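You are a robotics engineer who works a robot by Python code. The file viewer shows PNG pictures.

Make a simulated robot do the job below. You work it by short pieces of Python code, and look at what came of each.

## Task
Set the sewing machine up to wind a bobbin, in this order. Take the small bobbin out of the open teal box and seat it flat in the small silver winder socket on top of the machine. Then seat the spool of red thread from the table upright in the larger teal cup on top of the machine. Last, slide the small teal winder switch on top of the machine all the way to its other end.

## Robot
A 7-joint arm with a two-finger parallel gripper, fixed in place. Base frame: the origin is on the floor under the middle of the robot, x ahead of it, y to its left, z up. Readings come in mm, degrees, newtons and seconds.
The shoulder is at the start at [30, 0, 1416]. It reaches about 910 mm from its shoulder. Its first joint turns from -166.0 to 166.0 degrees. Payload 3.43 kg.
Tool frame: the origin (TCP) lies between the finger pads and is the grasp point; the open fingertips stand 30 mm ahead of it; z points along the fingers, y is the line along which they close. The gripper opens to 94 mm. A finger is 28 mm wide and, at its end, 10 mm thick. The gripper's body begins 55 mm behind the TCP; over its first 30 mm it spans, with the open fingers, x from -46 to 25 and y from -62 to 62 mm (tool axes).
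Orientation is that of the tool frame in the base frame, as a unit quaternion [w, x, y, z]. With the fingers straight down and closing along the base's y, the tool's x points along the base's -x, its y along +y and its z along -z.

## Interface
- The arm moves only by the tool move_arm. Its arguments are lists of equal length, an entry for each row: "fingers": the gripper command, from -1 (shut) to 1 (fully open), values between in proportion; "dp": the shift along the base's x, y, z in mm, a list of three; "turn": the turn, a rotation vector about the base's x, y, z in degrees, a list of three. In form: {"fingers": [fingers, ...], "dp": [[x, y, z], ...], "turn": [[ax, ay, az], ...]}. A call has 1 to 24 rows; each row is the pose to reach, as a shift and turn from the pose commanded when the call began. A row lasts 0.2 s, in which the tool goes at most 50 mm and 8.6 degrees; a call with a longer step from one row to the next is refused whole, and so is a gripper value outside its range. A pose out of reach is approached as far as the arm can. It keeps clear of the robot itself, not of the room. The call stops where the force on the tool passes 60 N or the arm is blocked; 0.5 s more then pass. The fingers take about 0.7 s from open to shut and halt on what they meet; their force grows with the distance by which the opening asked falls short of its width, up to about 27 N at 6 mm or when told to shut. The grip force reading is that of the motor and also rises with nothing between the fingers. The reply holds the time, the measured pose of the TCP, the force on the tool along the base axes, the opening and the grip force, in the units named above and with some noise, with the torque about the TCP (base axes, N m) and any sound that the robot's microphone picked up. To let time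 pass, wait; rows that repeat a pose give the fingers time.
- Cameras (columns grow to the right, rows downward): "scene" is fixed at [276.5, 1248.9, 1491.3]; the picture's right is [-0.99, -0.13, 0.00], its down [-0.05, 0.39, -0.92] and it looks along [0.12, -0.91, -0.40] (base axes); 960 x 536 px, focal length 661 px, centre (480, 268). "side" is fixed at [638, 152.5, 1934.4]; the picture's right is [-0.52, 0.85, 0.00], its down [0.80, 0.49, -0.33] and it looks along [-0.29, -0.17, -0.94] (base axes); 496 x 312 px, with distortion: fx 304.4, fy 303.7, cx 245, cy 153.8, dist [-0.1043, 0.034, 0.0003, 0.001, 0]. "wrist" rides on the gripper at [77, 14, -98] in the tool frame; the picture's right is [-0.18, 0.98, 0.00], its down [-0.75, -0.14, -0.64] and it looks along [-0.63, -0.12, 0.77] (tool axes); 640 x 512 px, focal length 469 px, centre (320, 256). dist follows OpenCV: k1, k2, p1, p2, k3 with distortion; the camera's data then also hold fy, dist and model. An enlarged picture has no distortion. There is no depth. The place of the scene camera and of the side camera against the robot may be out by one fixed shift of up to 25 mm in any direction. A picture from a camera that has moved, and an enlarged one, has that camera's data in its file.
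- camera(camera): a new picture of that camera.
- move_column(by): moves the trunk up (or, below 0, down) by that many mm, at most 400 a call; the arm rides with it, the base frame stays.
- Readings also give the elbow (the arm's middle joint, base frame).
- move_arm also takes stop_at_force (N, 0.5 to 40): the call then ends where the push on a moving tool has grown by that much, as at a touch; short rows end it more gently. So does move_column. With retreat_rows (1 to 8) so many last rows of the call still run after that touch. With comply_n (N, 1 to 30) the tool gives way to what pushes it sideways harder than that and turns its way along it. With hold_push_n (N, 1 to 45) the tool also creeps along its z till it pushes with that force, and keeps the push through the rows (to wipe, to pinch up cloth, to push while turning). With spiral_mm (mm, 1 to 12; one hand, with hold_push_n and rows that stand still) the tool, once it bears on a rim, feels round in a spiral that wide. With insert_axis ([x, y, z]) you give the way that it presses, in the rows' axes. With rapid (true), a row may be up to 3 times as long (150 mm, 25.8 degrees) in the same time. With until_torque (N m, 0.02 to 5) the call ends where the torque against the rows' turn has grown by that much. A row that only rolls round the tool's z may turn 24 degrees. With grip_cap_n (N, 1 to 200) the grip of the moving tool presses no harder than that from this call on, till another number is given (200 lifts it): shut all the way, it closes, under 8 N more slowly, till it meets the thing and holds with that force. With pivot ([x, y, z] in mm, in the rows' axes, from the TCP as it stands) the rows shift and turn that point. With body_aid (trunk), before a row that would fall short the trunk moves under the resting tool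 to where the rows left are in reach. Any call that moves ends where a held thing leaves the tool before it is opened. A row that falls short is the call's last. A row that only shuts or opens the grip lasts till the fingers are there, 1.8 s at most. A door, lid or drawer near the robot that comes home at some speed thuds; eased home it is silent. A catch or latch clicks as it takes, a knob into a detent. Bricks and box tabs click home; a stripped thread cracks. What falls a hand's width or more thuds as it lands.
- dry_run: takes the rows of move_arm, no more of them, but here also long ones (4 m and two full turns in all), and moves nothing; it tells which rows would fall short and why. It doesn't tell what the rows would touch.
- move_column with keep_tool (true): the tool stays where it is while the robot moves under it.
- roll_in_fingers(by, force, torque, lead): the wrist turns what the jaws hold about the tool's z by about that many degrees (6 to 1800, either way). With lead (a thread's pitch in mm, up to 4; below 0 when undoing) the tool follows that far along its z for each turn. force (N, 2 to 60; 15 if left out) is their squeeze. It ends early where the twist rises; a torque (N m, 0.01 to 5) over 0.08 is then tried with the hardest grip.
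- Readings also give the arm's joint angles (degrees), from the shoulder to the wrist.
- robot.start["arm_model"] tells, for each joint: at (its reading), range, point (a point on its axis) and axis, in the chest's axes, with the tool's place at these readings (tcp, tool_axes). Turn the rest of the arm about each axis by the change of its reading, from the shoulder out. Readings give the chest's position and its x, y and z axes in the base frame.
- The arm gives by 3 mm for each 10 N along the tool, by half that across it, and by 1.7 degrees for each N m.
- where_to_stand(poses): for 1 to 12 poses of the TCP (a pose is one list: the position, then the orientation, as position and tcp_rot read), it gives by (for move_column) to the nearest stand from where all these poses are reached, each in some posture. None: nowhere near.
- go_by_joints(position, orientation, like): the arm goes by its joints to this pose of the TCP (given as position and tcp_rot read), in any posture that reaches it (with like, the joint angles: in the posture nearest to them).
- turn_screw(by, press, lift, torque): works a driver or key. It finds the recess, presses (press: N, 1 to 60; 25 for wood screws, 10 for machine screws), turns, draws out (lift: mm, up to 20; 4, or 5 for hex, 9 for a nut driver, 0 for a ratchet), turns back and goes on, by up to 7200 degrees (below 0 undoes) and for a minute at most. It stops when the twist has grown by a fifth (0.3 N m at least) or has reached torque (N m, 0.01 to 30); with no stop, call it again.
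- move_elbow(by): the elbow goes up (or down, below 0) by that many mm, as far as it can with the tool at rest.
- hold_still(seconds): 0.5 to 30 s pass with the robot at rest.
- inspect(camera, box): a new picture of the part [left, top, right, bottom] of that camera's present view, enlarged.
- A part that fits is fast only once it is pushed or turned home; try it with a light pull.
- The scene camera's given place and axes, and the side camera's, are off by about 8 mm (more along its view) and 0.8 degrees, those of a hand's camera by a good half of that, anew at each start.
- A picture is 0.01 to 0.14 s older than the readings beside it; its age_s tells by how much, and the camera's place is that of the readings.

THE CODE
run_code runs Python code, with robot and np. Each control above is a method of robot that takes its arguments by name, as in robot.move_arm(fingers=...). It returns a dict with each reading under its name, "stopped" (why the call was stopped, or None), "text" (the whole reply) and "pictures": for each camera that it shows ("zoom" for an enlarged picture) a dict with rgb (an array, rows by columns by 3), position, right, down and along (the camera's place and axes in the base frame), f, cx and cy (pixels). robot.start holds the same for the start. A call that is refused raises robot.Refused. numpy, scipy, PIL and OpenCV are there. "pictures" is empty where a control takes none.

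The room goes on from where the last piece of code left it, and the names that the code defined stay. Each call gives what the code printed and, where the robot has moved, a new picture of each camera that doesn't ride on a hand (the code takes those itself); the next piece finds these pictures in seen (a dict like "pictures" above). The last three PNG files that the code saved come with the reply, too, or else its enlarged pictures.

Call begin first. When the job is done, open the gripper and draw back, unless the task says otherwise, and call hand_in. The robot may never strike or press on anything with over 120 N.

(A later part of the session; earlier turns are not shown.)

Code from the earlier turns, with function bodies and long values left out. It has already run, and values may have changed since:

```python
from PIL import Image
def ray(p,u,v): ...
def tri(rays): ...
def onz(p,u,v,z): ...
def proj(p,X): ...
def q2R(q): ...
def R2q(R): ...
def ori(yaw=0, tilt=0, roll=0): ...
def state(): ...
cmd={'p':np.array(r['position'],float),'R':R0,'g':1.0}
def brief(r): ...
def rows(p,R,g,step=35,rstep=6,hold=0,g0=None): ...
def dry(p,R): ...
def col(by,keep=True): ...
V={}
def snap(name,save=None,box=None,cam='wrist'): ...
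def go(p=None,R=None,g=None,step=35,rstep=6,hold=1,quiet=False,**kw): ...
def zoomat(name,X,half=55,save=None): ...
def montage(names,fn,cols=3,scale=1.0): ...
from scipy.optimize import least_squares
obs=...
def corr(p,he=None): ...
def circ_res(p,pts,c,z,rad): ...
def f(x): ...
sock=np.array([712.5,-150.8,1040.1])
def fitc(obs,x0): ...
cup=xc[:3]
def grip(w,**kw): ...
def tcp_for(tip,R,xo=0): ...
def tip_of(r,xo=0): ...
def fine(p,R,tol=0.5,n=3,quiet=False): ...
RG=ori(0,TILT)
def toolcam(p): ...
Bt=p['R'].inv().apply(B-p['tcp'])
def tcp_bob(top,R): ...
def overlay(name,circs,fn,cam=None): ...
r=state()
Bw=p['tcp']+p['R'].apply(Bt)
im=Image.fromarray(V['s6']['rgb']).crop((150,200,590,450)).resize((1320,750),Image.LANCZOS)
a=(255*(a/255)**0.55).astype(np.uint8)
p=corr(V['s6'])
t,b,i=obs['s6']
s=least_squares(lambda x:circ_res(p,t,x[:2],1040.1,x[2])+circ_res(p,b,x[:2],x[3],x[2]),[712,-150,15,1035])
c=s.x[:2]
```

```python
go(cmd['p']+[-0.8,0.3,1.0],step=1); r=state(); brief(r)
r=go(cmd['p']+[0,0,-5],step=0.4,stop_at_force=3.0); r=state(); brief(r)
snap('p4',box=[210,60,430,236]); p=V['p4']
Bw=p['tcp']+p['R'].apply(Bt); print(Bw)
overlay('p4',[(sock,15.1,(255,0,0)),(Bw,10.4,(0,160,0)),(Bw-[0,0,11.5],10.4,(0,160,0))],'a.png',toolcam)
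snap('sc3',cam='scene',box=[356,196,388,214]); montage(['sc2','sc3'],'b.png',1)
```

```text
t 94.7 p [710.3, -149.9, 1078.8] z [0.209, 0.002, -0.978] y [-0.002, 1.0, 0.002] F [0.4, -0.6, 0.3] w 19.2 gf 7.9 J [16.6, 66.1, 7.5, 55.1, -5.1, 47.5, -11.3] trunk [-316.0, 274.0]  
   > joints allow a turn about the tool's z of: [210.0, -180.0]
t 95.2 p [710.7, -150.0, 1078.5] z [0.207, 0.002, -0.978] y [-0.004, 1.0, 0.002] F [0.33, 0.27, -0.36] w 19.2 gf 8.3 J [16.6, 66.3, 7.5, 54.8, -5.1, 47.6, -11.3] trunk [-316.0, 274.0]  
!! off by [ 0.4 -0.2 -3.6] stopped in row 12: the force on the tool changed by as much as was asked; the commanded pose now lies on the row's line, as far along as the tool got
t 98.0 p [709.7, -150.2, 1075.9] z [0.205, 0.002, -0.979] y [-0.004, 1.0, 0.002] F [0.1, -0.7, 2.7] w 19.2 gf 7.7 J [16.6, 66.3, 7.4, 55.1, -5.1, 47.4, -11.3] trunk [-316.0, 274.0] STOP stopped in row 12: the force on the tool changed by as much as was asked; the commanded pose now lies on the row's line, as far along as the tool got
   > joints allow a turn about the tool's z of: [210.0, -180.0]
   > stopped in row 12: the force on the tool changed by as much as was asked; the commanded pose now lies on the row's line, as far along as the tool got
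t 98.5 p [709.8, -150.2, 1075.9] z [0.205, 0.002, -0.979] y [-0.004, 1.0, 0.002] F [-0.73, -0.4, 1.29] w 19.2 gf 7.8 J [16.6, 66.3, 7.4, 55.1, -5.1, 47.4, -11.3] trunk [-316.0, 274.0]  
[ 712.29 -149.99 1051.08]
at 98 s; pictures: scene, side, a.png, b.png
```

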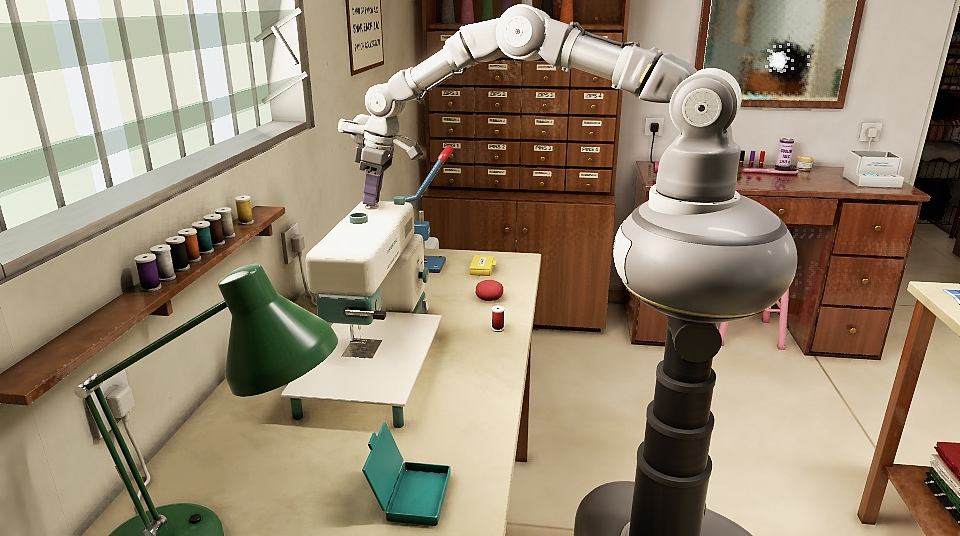

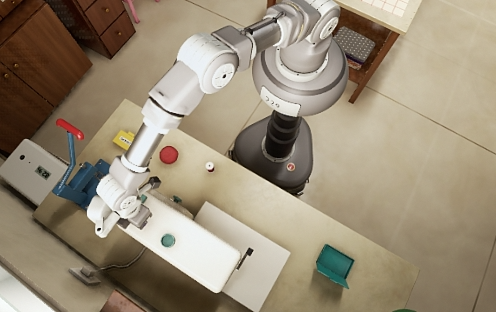

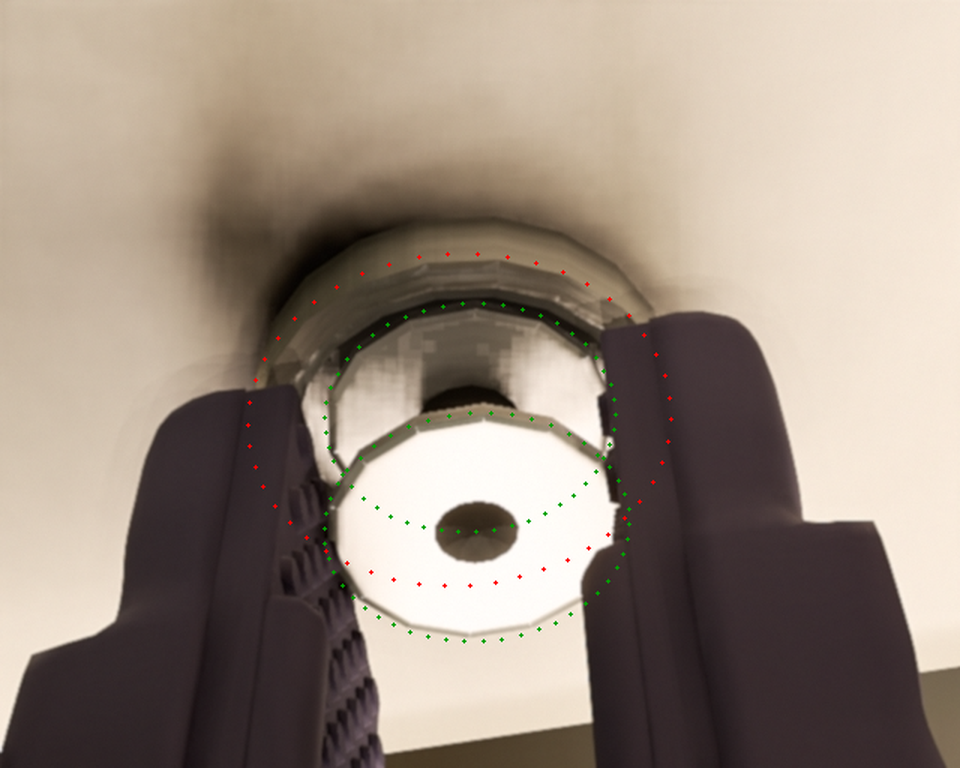

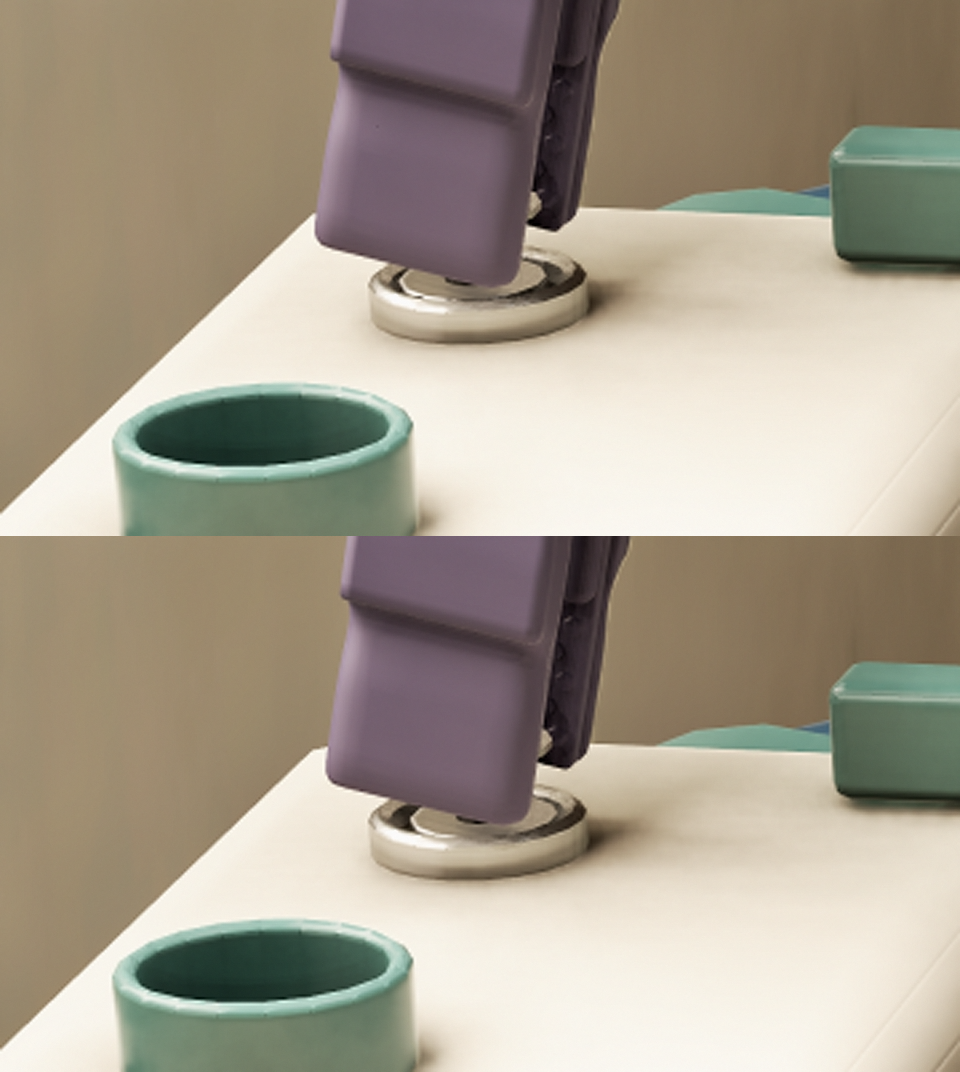

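```python
grip(24); grip(36)
go(cmd['p']+[0,0,15],step=4,quiet=True)
go(cmd['p']+[-15,0,25],step=10); grip(70)
zoomat('p5',sock+[0,0,4],55); snap('sc4',cam='scene',box=[356,196,388,214]); montage(['p5'],'a.png'); montage(['sc4'],'b.png')
```

```text
t 100.0 p [710.2, -150.4, 1075.8] z [0.205, 0.002, -0.979] y [-0.004, 1.0, 0.002] F [-0.34, -0.36, 0.11] w 24.4 gf 0.1 J [16.6, 66.5, 7.4, 54.9, -5.1, 47.5, -11.3] trunk [-316.0, 274.0]  
t 101.4 p [710.6, -150.5, 1076.4] z [0.205, 0.002, -0.979] y [-0.004, 1.0, 0.002] F [0.49, 0.24, -0.24] w 36.3 gf 0.0 J [16.6, 66.5, 7.4, 54.7, -5.1, 47.7, -11.4] trunk [-316.0, 274.0]  
t 103.7 p [694.6, -151.0, 1116.2] z [0.209, 0.002, -0.978] y [-0.004, 1.0, 0.002] F [0.0, 0.4, 0.0] w 36.3 gf 0.1 J [17.5, 59.6, 7.6, 61.9, -4.8, 47.2, -11.5] trunk [-316.0, 274.0]  
   > joints allow a turn about the tool's z of: [210.0, -180.0]
t 105.1 p [694.1, -151.2, 1116.6] z [0.207, 0.002, -0.978] y [-0.004, 1.0, 0.002] F [-0.49, 0.23, 0.18] w 70.4 gf 0.1 J [17.6, 59.5, 7.6, 62.0, -4.7, 47.2, -11.5] trunk [-316.0, 274.0]
at 105 s; pictures: scene, side, a.png, b.png
```

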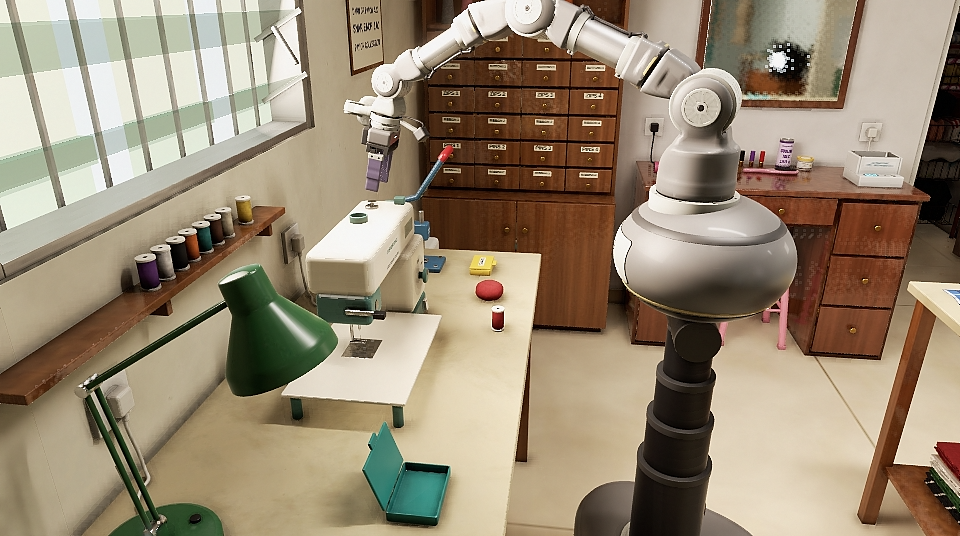

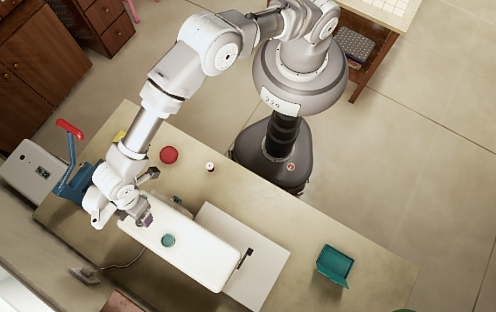

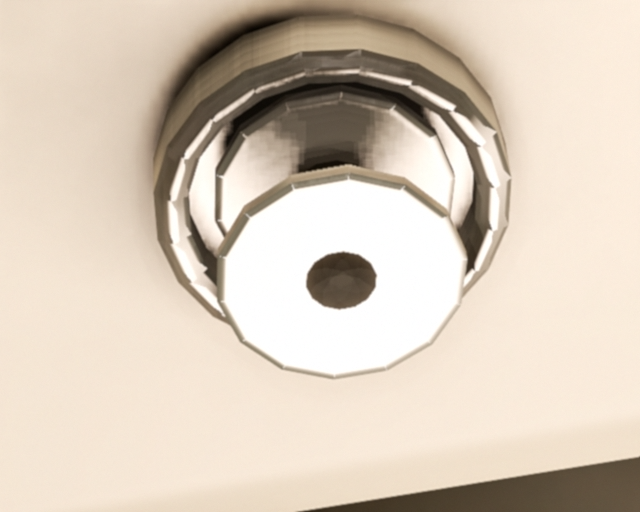

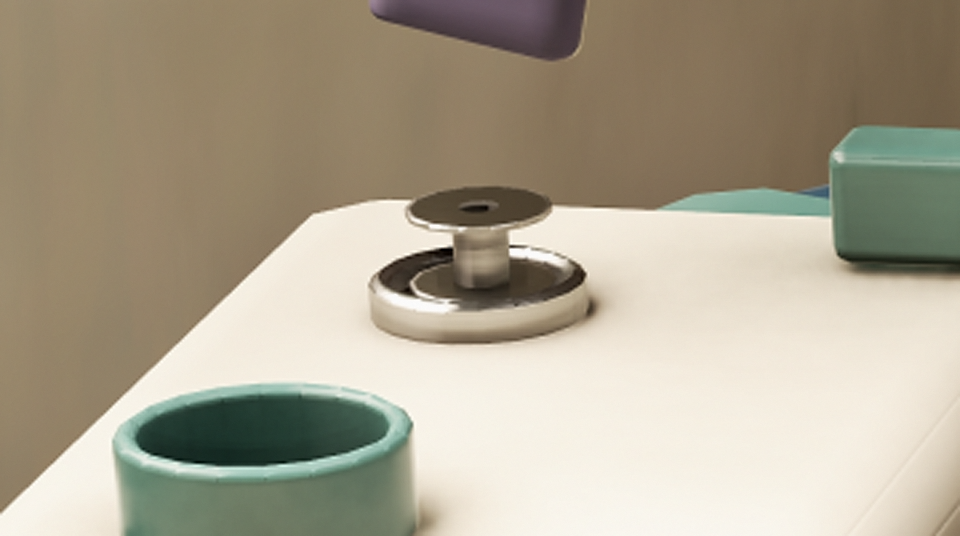

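```python
go([660,-150,1140],RG,g=1.0,step=20,quiet=True)
go([400,-135,1130],ori(0,0),quiet=True)
col(-160,keep=False); state()
sp=np.array([417,-130,808.]); snap('q0'); zoomat('qz0',sp,60)
go([375,-130,890],ori(0,0),step=25); state(); snap('q1'); zoomat('qz1',sp-[0,0,15],80)
montage(['q0','qz0','q1','qz1'],'a.png',2)
```

```text
t 110.8 p [396.4, -132.5, 971.9] z [0.006, -0.004, -1.0] y [0.0, 1.0, -0.004] F [-0.3, -0.1, -0.3] w 94.0 gf 0.1 J [25.4, 26.8, 6.4, 125.1, -6.3, 28.0, -14.1] trunk [-156.0, 434.0]  
t 113.2 p [375.2, -132.0, 889.7] z [0.006, -0.004, -1.0] y [0.0, 1.0, -0.004] F [0.0, 0.2, 0.0] w 94.0 gf 0.2 J [23.6, 37.8, 3.1, 128.6, -8.6, 13.5, -12.8] trunk [-156.0, 434.0]  
   > joints allow a turn about the tool's z of: [260.0, -220.0]
at 114 s; pictures: scene, side, a.png
```

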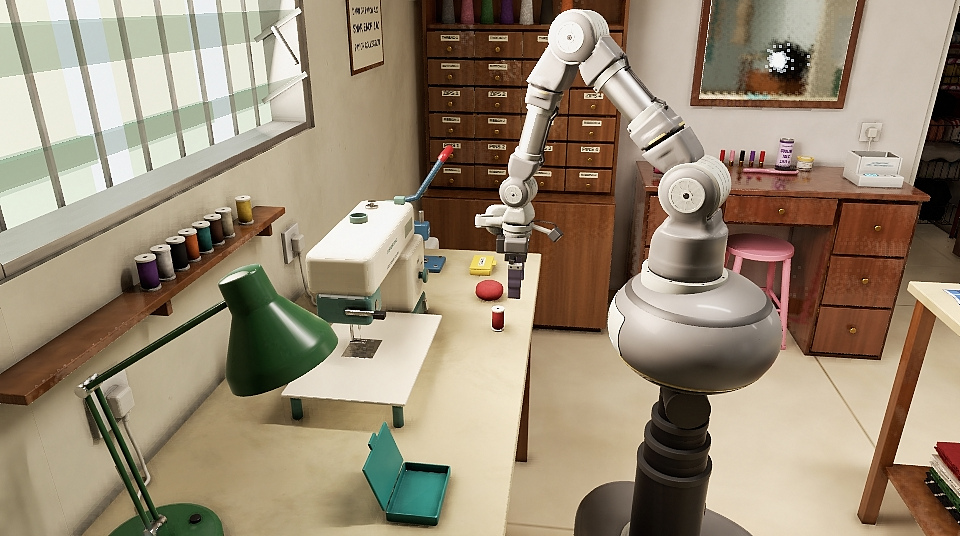

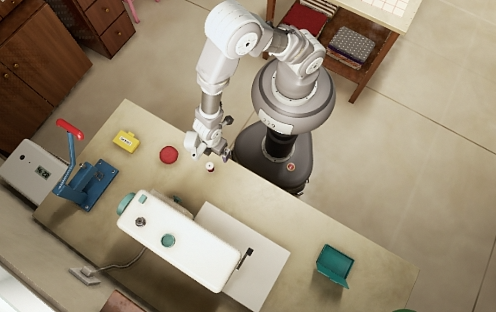

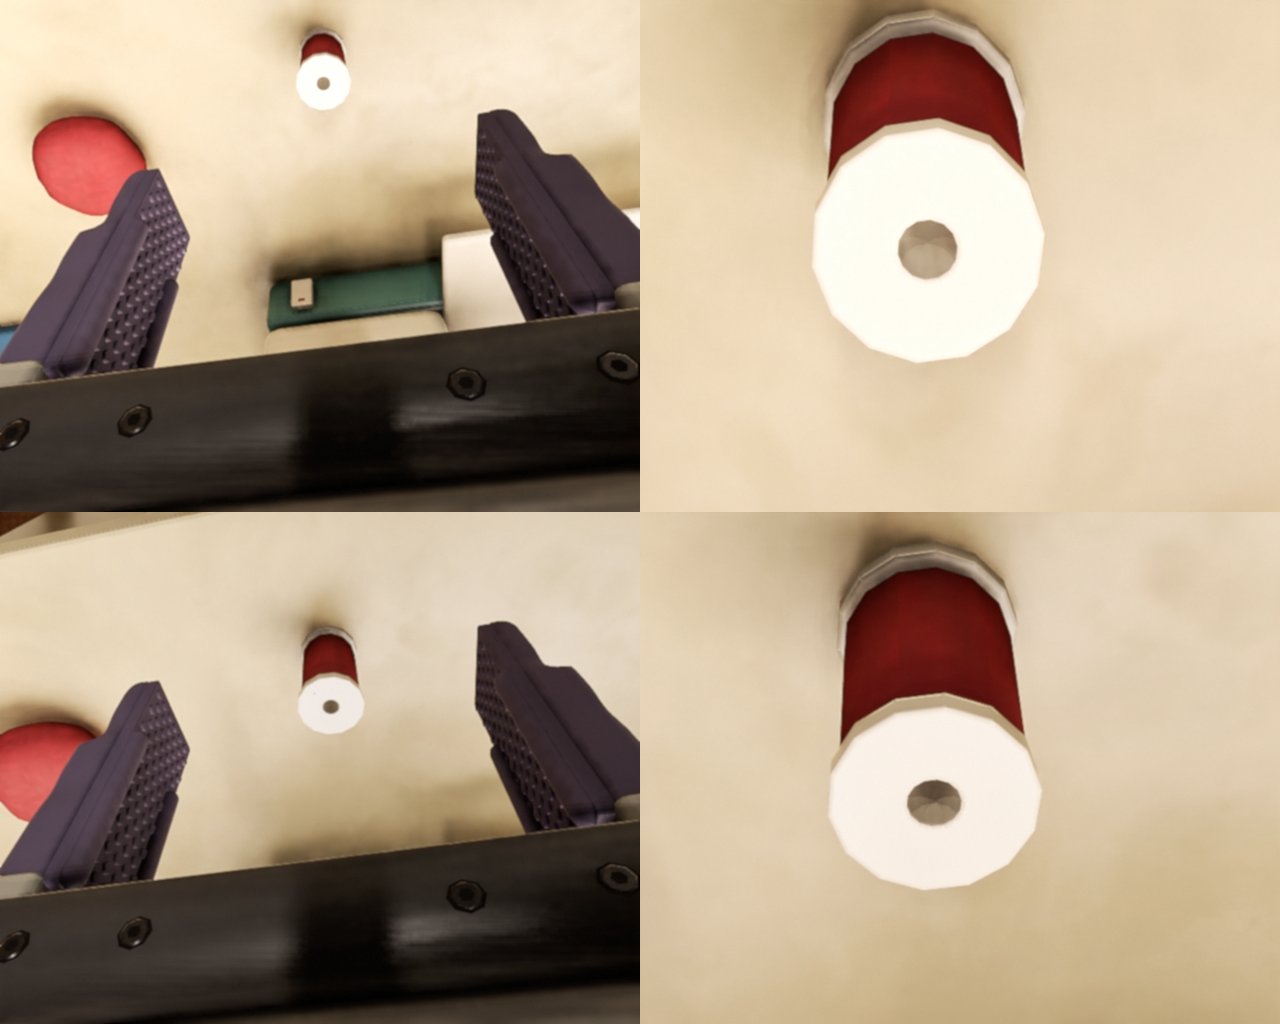

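```python
sp,e=tri([ray(corr(V['qz0']),287.5,249.5),ray(corr(V['qz1']),294,290.5)]); print(sp,e)
p=corr(V['qz1'])
top=[(189,292),(204,336),(238,366),(283,378),(330,374),(368,354),(394,321),(402,279),(389,238),(356,208),(307,194),(258,199),(218,220),(194,252)]
bot=[(199,100),(213,66),(247,41),(293,30),(336,44),(366,72),(379,112)]
s=least_squares(lambda x:circ_res(p,top,x[:2],sp[2],x[2])+circ_res(p,bot,x[:2],x[3],x[2]),[*sp[:2],14,754]); print(s.x,s.fun)
col(-120,keep=True)
RS=ori(0,12)
go([385,sp[1],865],RS,step=20); state(); snap('q2'); zoomat('qz2',sp-[0,0,20],90); montage(['q2','qz2'],'a.png',2)
```

```text
[ 421.77 -133.98  796.51] [0.11, 0.11]
[ 421.73 -133.96   16.09  741.17] [-0.4  -0.19  0.11  0.05  0.25  0.14 -0.09 -0.21  0.02  0.09  0.01  0.11
  0.22  0.07 -0.13  0.2  -0.1   0.18 -0.16 -0.14 -0.03]
t 115.9 p [375.2, -132.0, 889.5] z [0.008, -0.002, -1.0] y [0.0, 1.0, -0.002] F [-0.4, -0.2, 0.8] w 94.0 gf 0.0 J [27.8, 19.7, 7.9, 128.1, -5.2, 32.0, -15.9] trunk [-36.0, 554.0]  
t 117.0 p [385.5, -134.3, 863.5] z [0.209, -0.002, -0.978] y [0.0, 1.0, -0.002] F [-0.5, 0.4, -0.8] w 94.0 gf 0.1 J [34.6, 21.6, 12.7, 134.3, -0.1, 13.5, -23.1] trunk [-36.0, 554.0]  
   > joints allow a turn about the tool's z of: [260.0, -210.0]
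at 118 s; pictures: scene, side, a.png
```

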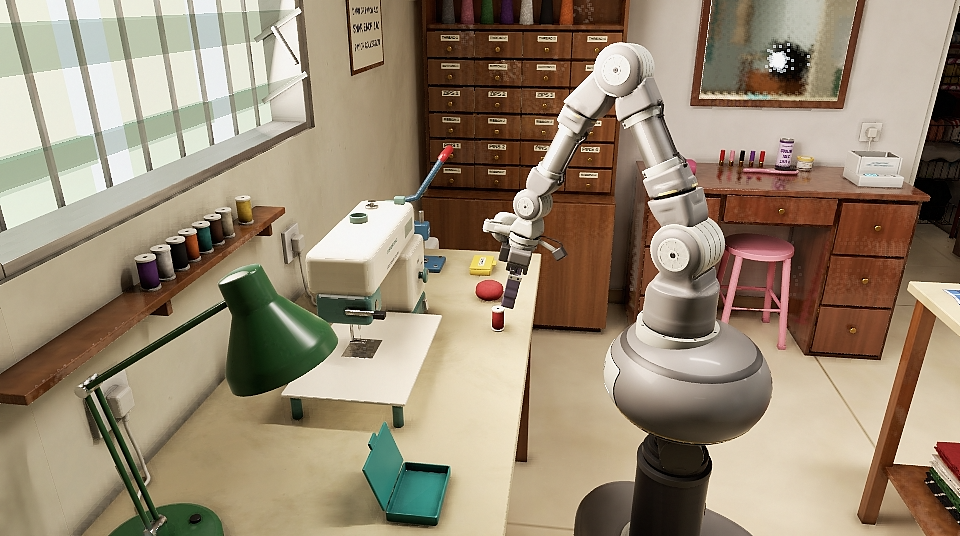

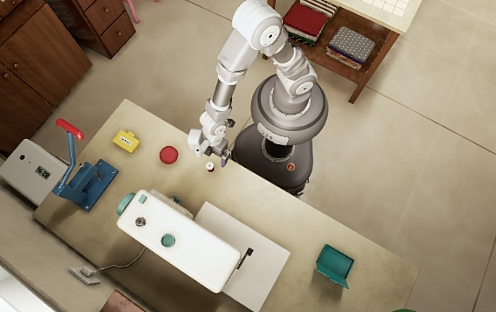

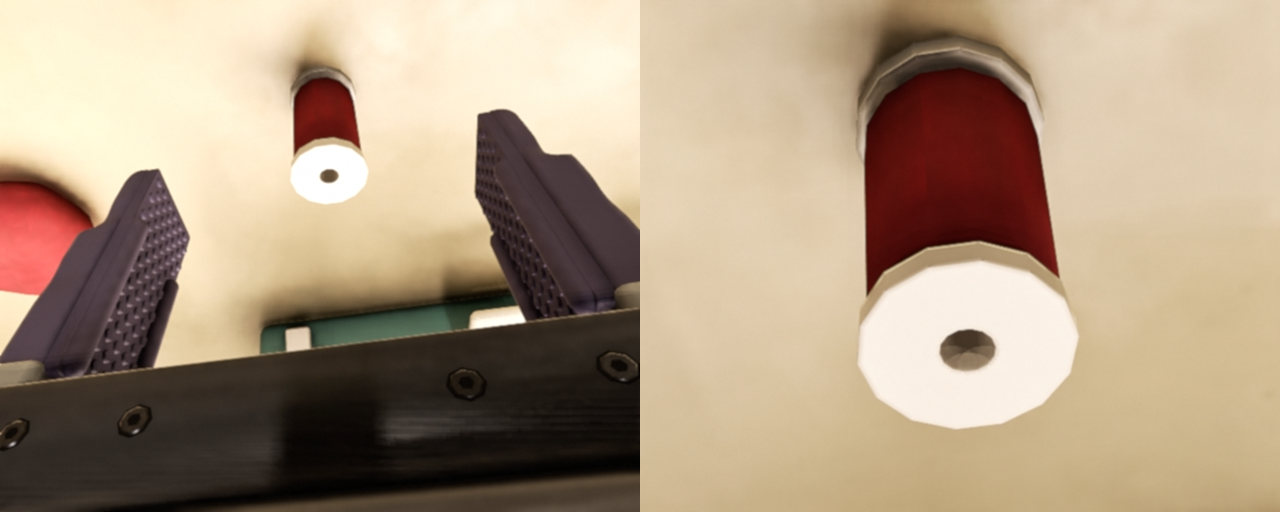

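```python
go([400,-95,870],ori(-40,5),step=20); state(); snap('q3'); zoomat('qz3',sp-[0,0,12],90)
go([400,-170,870],ori(40,5),step=20); state(); snap('q4'); zoomat('qz4',sp-[0,0,12],90)
montage(['qz3','qz4'],'a.png',2)
```

```text
t 119.4 p [398.5, -94.7, 869.5] z [0.067, -0.061, -0.996] y [0.644, 0.765, -0.003] F [-0.1, -0.1, -0.1] w 94.0 gf 0.0 J [3.8, 22.5, -10.6, 129.3, 3.9, 24.0, 23.2] trunk [-36.0, 554.0]  
   > joints allow a turn about the tool's z of: [210.0, -260.0]
t 123.1 p [401.3, -171.3, 870.2] z [0.073, 0.052, -0.996] y [-0.641, 0.767, -0.007] F [-0.6, 0.7, 0.6] w 94.0 gf 0.1 J [42.5, 26.5, 18.3, 122.8, -7.1, 29.7, -60.1] trunk [-36.0, 554.0]  
   > joints allow a turn about the tool's z of: [300.0, -160.0]
at 124 s; pictures: scene, side, a.png
```

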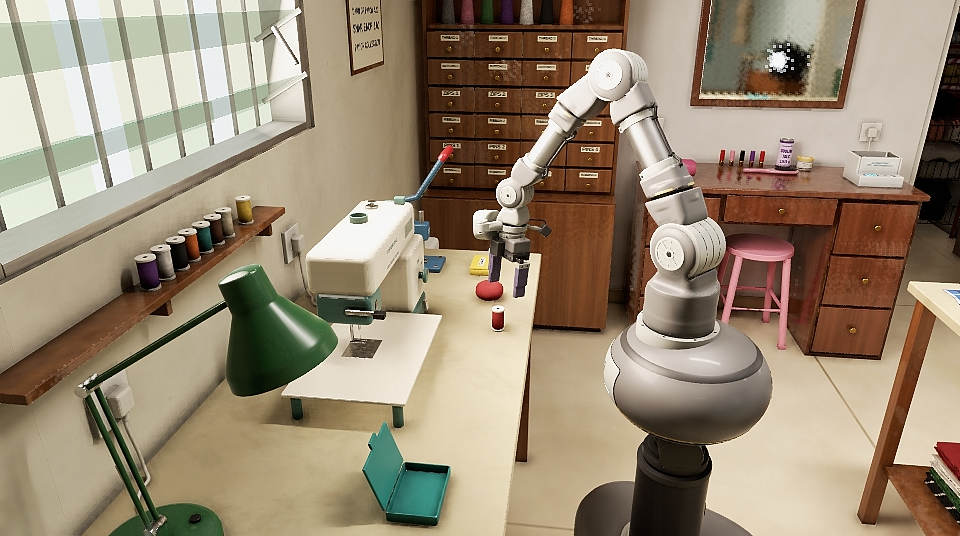

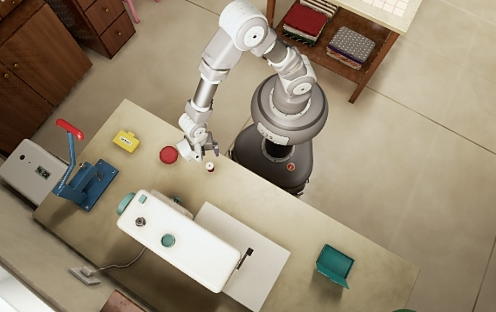

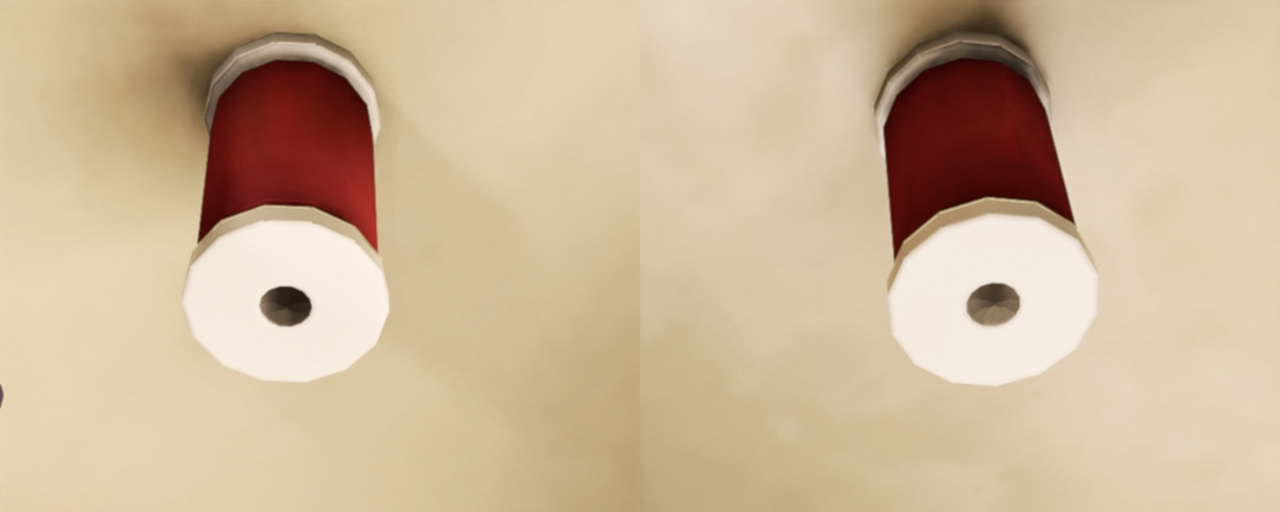

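```python
hs={'qz0':(287.5,249.5),'qz1':(294,290.5),'qz2':(327.5,350),'qz3':(285.5,306),'qz4':(353,304)}
for cam in (corr,toolcam):
    sp,e=tri([ray(cam(V[k]),*q) for k,q in hs.items()]); print(sp,e)
p=toolcam(V['qz1'])
s=least_squares(lambda x:circ_res(p,top,x[:2],sp[2],x[2])+circ_res(p,bot,x[:2],x[3],x[2]),[*sp[:2],14,754]); print(s.x)
go([400,sp[1],870],RS,g=64/47-1,step=20,quiet=True)
tgt=tcp_for(sp+[0,0,12],RS,0)
go(tgt,RS,step=10); r=fine(tgt,RS,tol=0.8,n=2)
snap('q5',box=[170,40,470,280]); montage(['q5'],'a.png'); snap('sc',cam='scene',box=[455,270,545,340]); montage(['sc'],'b.png')
```

```text
[ 417.1  -133.29  804.87] [1.54, 0.6, 0.58, 1.1, 0.34]
[ 417.9  -134.66  802.96] [0.95, 0.38, 0.78, 1.52, 0.76]
[ 417.41 -134.52   15.6   749.39]
t 127.6 p [411.5, -135.5, 841.0] z [0.211, -0.002, -0.978] y [0.004, 1.0, -0.002] F [-0.8, 0.1, 0.0] w 63.9 gf 0.2 J [28.4, 26.9, 7.7, 130.0, 4.6, 11.9, -26.0] trunk [-36.0, 554.0]  
   > joints allow a turn about the tool's z of: [260.0, -220.0]
t 130.4 p [412.9, -134.7, 844.3] z [0.201, 0.006, -0.98] y [0.001, 1.0, 0.006] F [-0.33, 0.28, 0.07] w 63.9 gf 0.0 J [28.5, 26.7, 7.8, 129.5, 4.7, 13.4, -26.0] trunk [-36.0, 554.0]  
err [-1.24  0.04  0.  ]
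at 130 s; pictures: scene, side, a.png, b.png
```

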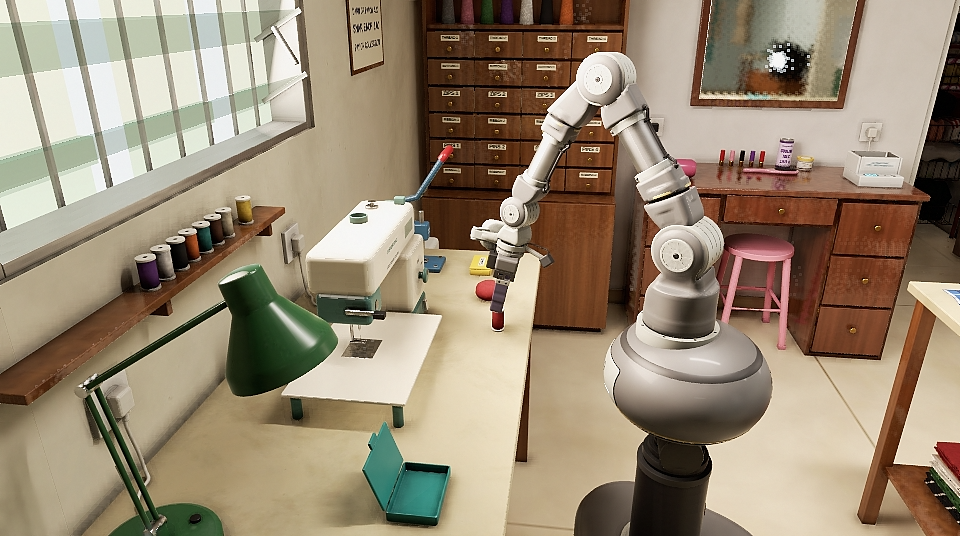

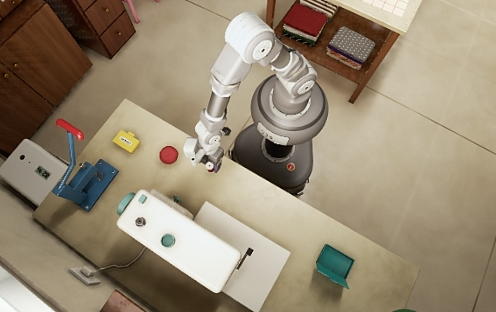

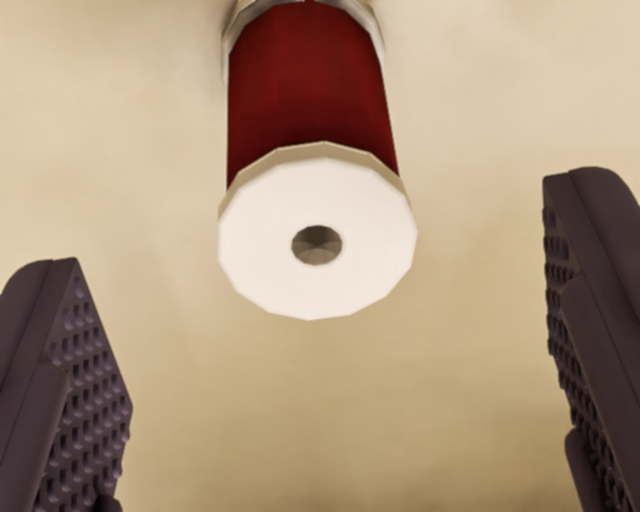

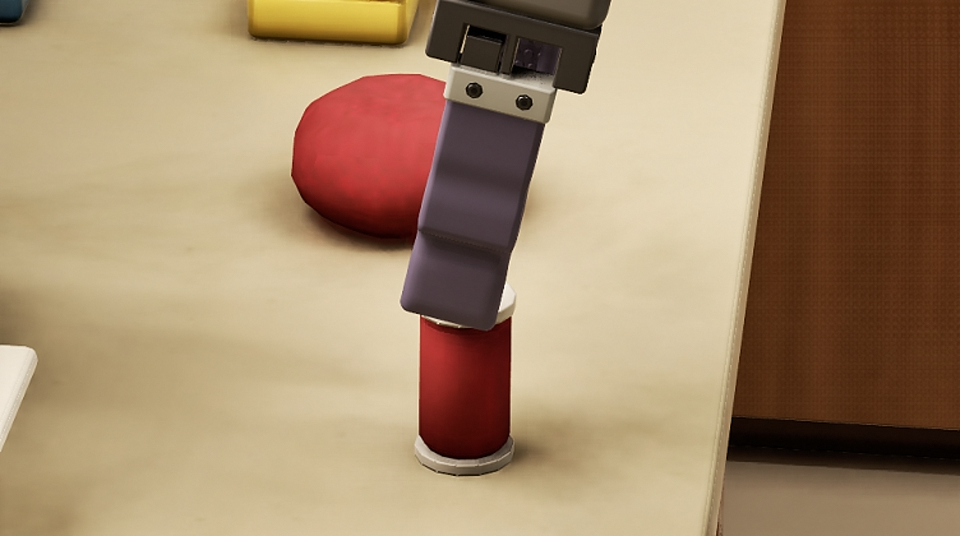

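```python
sp=onz(toolcam(V['q5']),317,245,804); print(sp)
tgt=np.array([sp[0],sp[1],793])-RS.apply([0,0,17])
go(tgt,RS,step=6); r=fine(tgt,RS,tol=1.0,n=2)
grip(42)
snap('q6',box=[170,40,470,330])
r=grip(0,grip_cap_n=14); r=state(); brief(r)
snap('q7',box=[170,40,470,330]); montage(['q6','q7'],'a.png'); snap('sc',cam='scene',box=[455,270,545,340]); montage(['sc'],'b.png')
```

```text
[ 417.69 -134.29  804.  ]
t 132.1 p [414.6, -134.9, 808.7] z [0.211, -0.003, -0.978] y [0.006, 1.0, -0.001] F [0.0, -0.3, 0.8] w 63.9 gf 0.2 J [27.8, 32.3, 7.3, 129.5, 4.3, 7.1, -25.9] trunk [-36.0, 554.0]  
   > joints allow a turn about the tool's z of: [260.0, -220.0]
t 134.8 p [415.6, -134.3, 808.7] z [0.211, -0.002, -0.978] y [-0.004, 1.0, -0.002] F [0.17, -0.48, -0.27] w 63.9 gf 0.1 J [28.0, 32.2, 7.6, 129.6, 4.1, 7.2, -26.2] trunk [-36.0, 554.0]  
err [-1.44  0.01  0.93]
t 137.3 p [414.5, -134.9, 809.6] z [0.211, -0.0, -0.978] y [0.002, 1.0, 0.0] F [0.1, 0.14, 0.17] w 41.9 gf 0.1 J [27.9, 32.2, 7.4, 129.4, 4.2, 7.3, -26.0] trunk [-36.0, 554.0]  
t 139.3 p [414.3, -134.5, 809.1] z [0.211, -0.0, -0.978] y [0.002, 1.0, 0.0] F [0.08, -0.11, 0.02] w 30.0 gf 12.6 J [27.8, 32.2, 7.4, 129.5, 4.2, 7.2, -25.9] trunk [-36.0, 554.0]  
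t 139.8 p [414.3, -134.5, 809.1] z [0.211, -0.0, -0.978] y [0.002, 1.0, 0.0] F [0.02, -0.12, -0.02] w 30.0 gf 12.2 J [27.8, 32.2, 7.4, 129.5, 4.2, 7.2, -25.9] trunk [-36.0, 554.0]
at 140 s; pictures: scene, side, a.png, b.png
```

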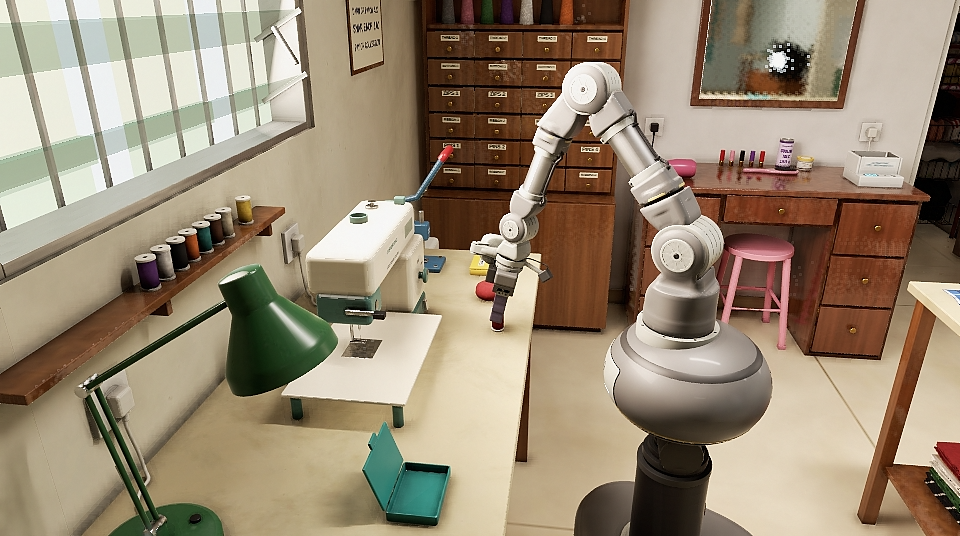

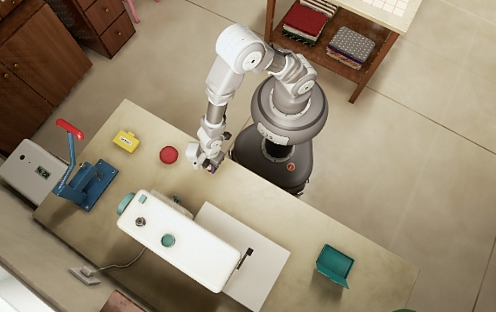

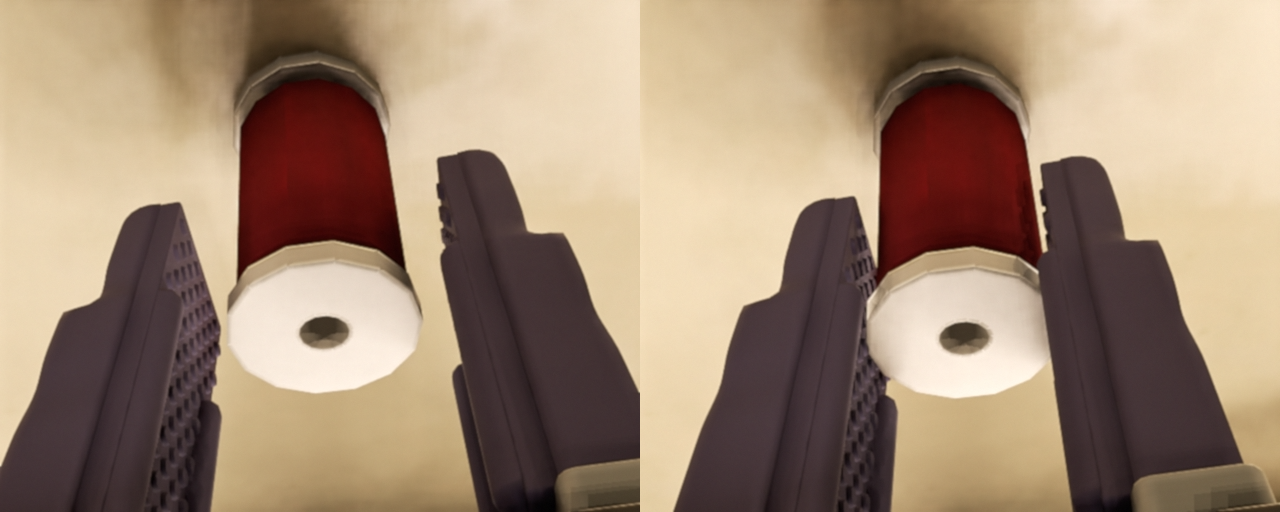

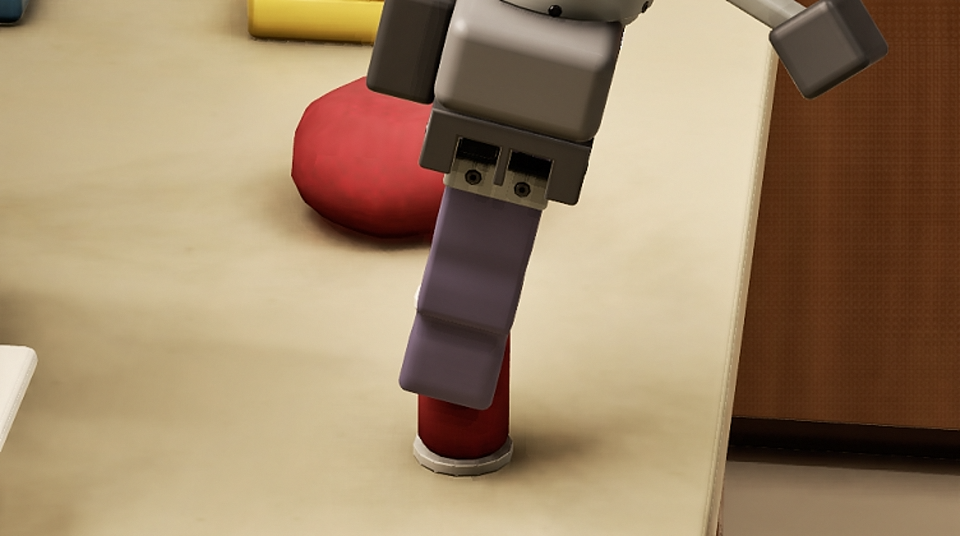

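```python
p=toolcam(V['q7']); T=onz(p,325,338,804); print(T)
RSm=p['R']; St=RSm.inv().apply(T-p['tcp']); Sb=RSm.inv().apply(T-[0,0,52.5]-p['tcp']); print(St,Sb)
go(cmd['p']+[0,0,15],step=4,quiet=True)
go([420,-110,900],RS,step=20)
state(); snap('q8',box=[170,40,470,330])
col(270,keep=False)
go([560,-52,1165],RS,step=25); state()
snap('q9',box=[170,40,470,330]); montage(['q7','q8','q9'],'a.png')
def tcp_sp(bottom,R): return np.array(bottom,float)-R.apply(Sb)
print(tcp_sp([712.5,-50.4,1039],RS)); dry(tcp_sp([712.5,-50.4,1075],RS),RS)
```

```text
[ 416.67 -134.16  804.  ]
[-1.24  0.35  5.49] [ 9.83  0.34 56.8 ]
t 142.5 p [421.6, -110.3, 899.7] z [0.211, -0.0, -0.978] y [0.002, 1.0, 0.0] F [-0.2, -0.2, 0.5] w 30.0 gf 12.3 J [23.1, 18.5, 6.2, 128.6, 4.3, 21.5, -21.1] trunk [-36.0, 554.0]  
   > joints allow a turn about the tool's z of: [250.0, -220.0]
t 147.0 p [420.8, -111.2, 1169.4] z [0.211, -0.0, -0.978] y [0.002, 1.0, 0.0] F [1.1, 0.9, -0.7] w 30.0 gf 11.9 J [22.9, 18.1, 5.9, 128.5, 4.6, 22.1, -21.4] trunk [-306.0, 284.0]  
t 149.1 p [558.8, -49.0, 1165.3] z [0.211, -0.0, -0.978] y [0.002, 1.0, 0.0] F [0.5, -1.3, -0.6] w 30.0 gf 12.1 J [7.2, 32.7, 1.9, 103.2, 0.3, 32.0, -5.9] trunk [-306.0, 284.0]  
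   > joints allow a turn about the tool's z of: [230.0, -210.0]
[ 710.3   -50.74 1096.61]
every row is in reach
at 150 s; pictures: scene, side, a.png
```

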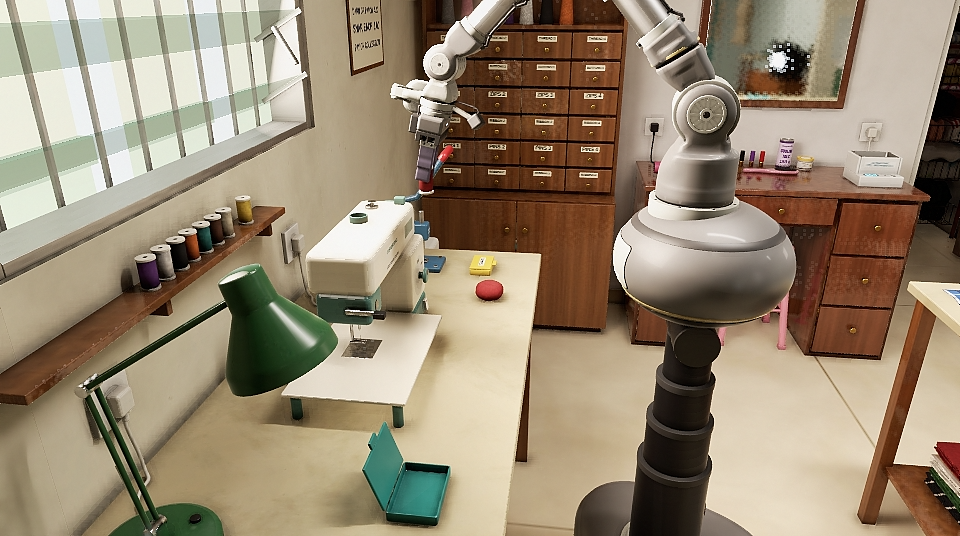

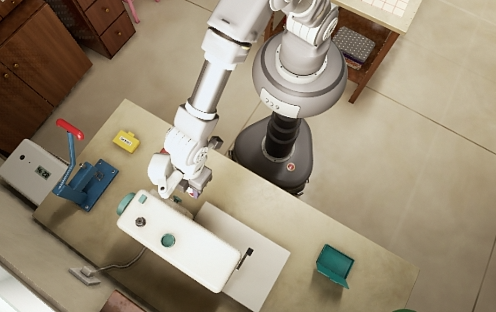

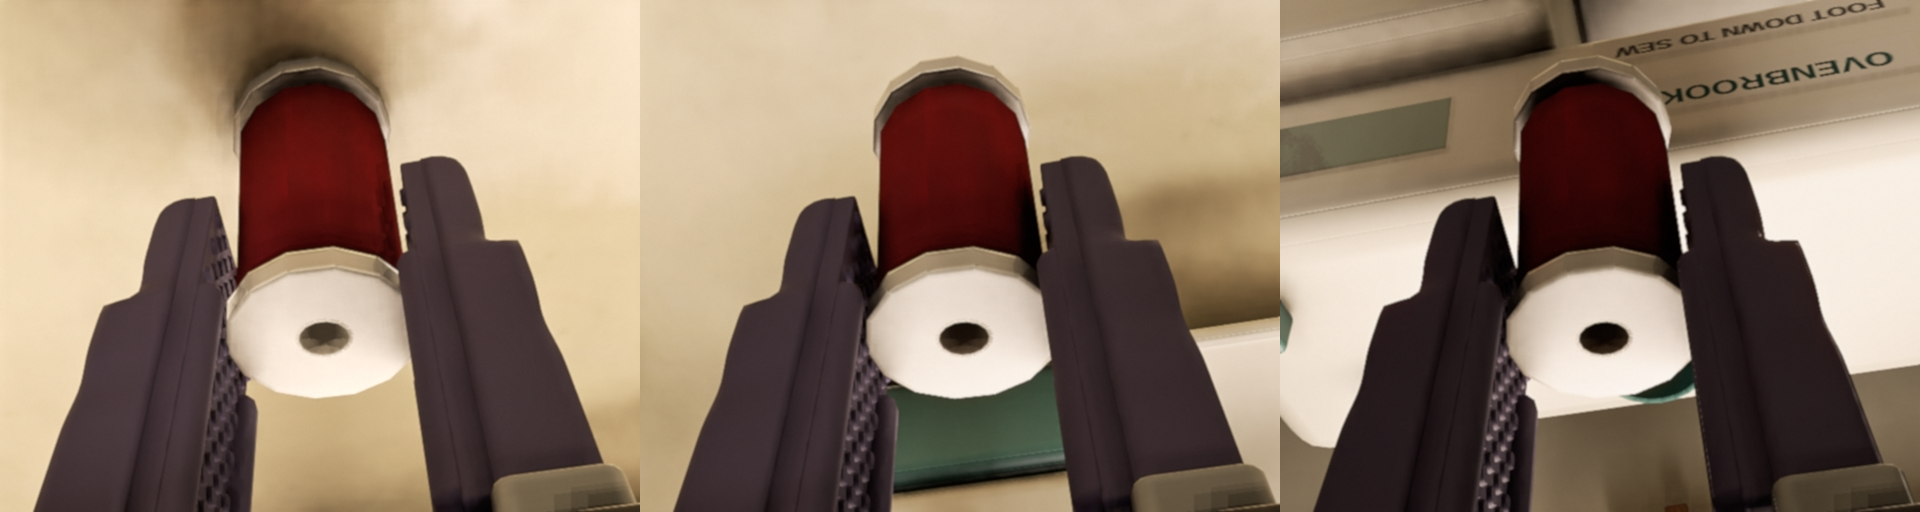

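```python
tgt=tcp_sp([712.5,-50.4,1062],RS)
go(tgt+[0,0,25],RS,step=20,quiet=True); go(tgt,RS,step=5); r=fine(tgt,RS,tol=1.0,n=1)
def look_sp(n):
    snap(n,box=[220,0,420,160]); p=V[n]
    Bw=p['tcp']+p['R'].apply(Sb); print('foot',Bw)
    overlay(n,[(cup,19.65,(255,0,0)),(cup,16.58,(255,255,0)),(cup-[0,0,13.4],19.65,(0,0,255)),(Bw,15.3,(0,255,0))],'a.png',toolcam)
    snap('sc',cam='scene',box=[320,180,400,230]); montage(['sc'],'b.png')
look_sp('u1')
```

```text
t 153.2 p [710.4, -49.8, 1121.6] z [0.211, -0.0, -0.978] y [0.002, 1.0, 0.0] F [-0.5, -0.1, 0.3] w 30.0 gf 11.9 J [5.1, 58.1, 1.2, 61.7, -0.2, 48.1, -4.3] trunk [-306.0, 284.0]  
   > joints allow a turn about the tool's z of: [200.0, -190.0]
t 154.9 p [710.7, -48.2, 1116.8] z [0.211, -0.0, -0.978] y [0.002, 1.0, 0.0] F [0.0, -0.33, -0.47] w 30.0 gf 12.6 J [5.1, 58.3, 1.2, 61.8, -0.2, 47.8, -4.3] trunk [-306.0, 284.0]  
err [-0.4  -2.54  2.81]
foot [ 713.07  -47.86 1059.2 ]
at 155 s; pictures: scene, side, a.png, b.png
```

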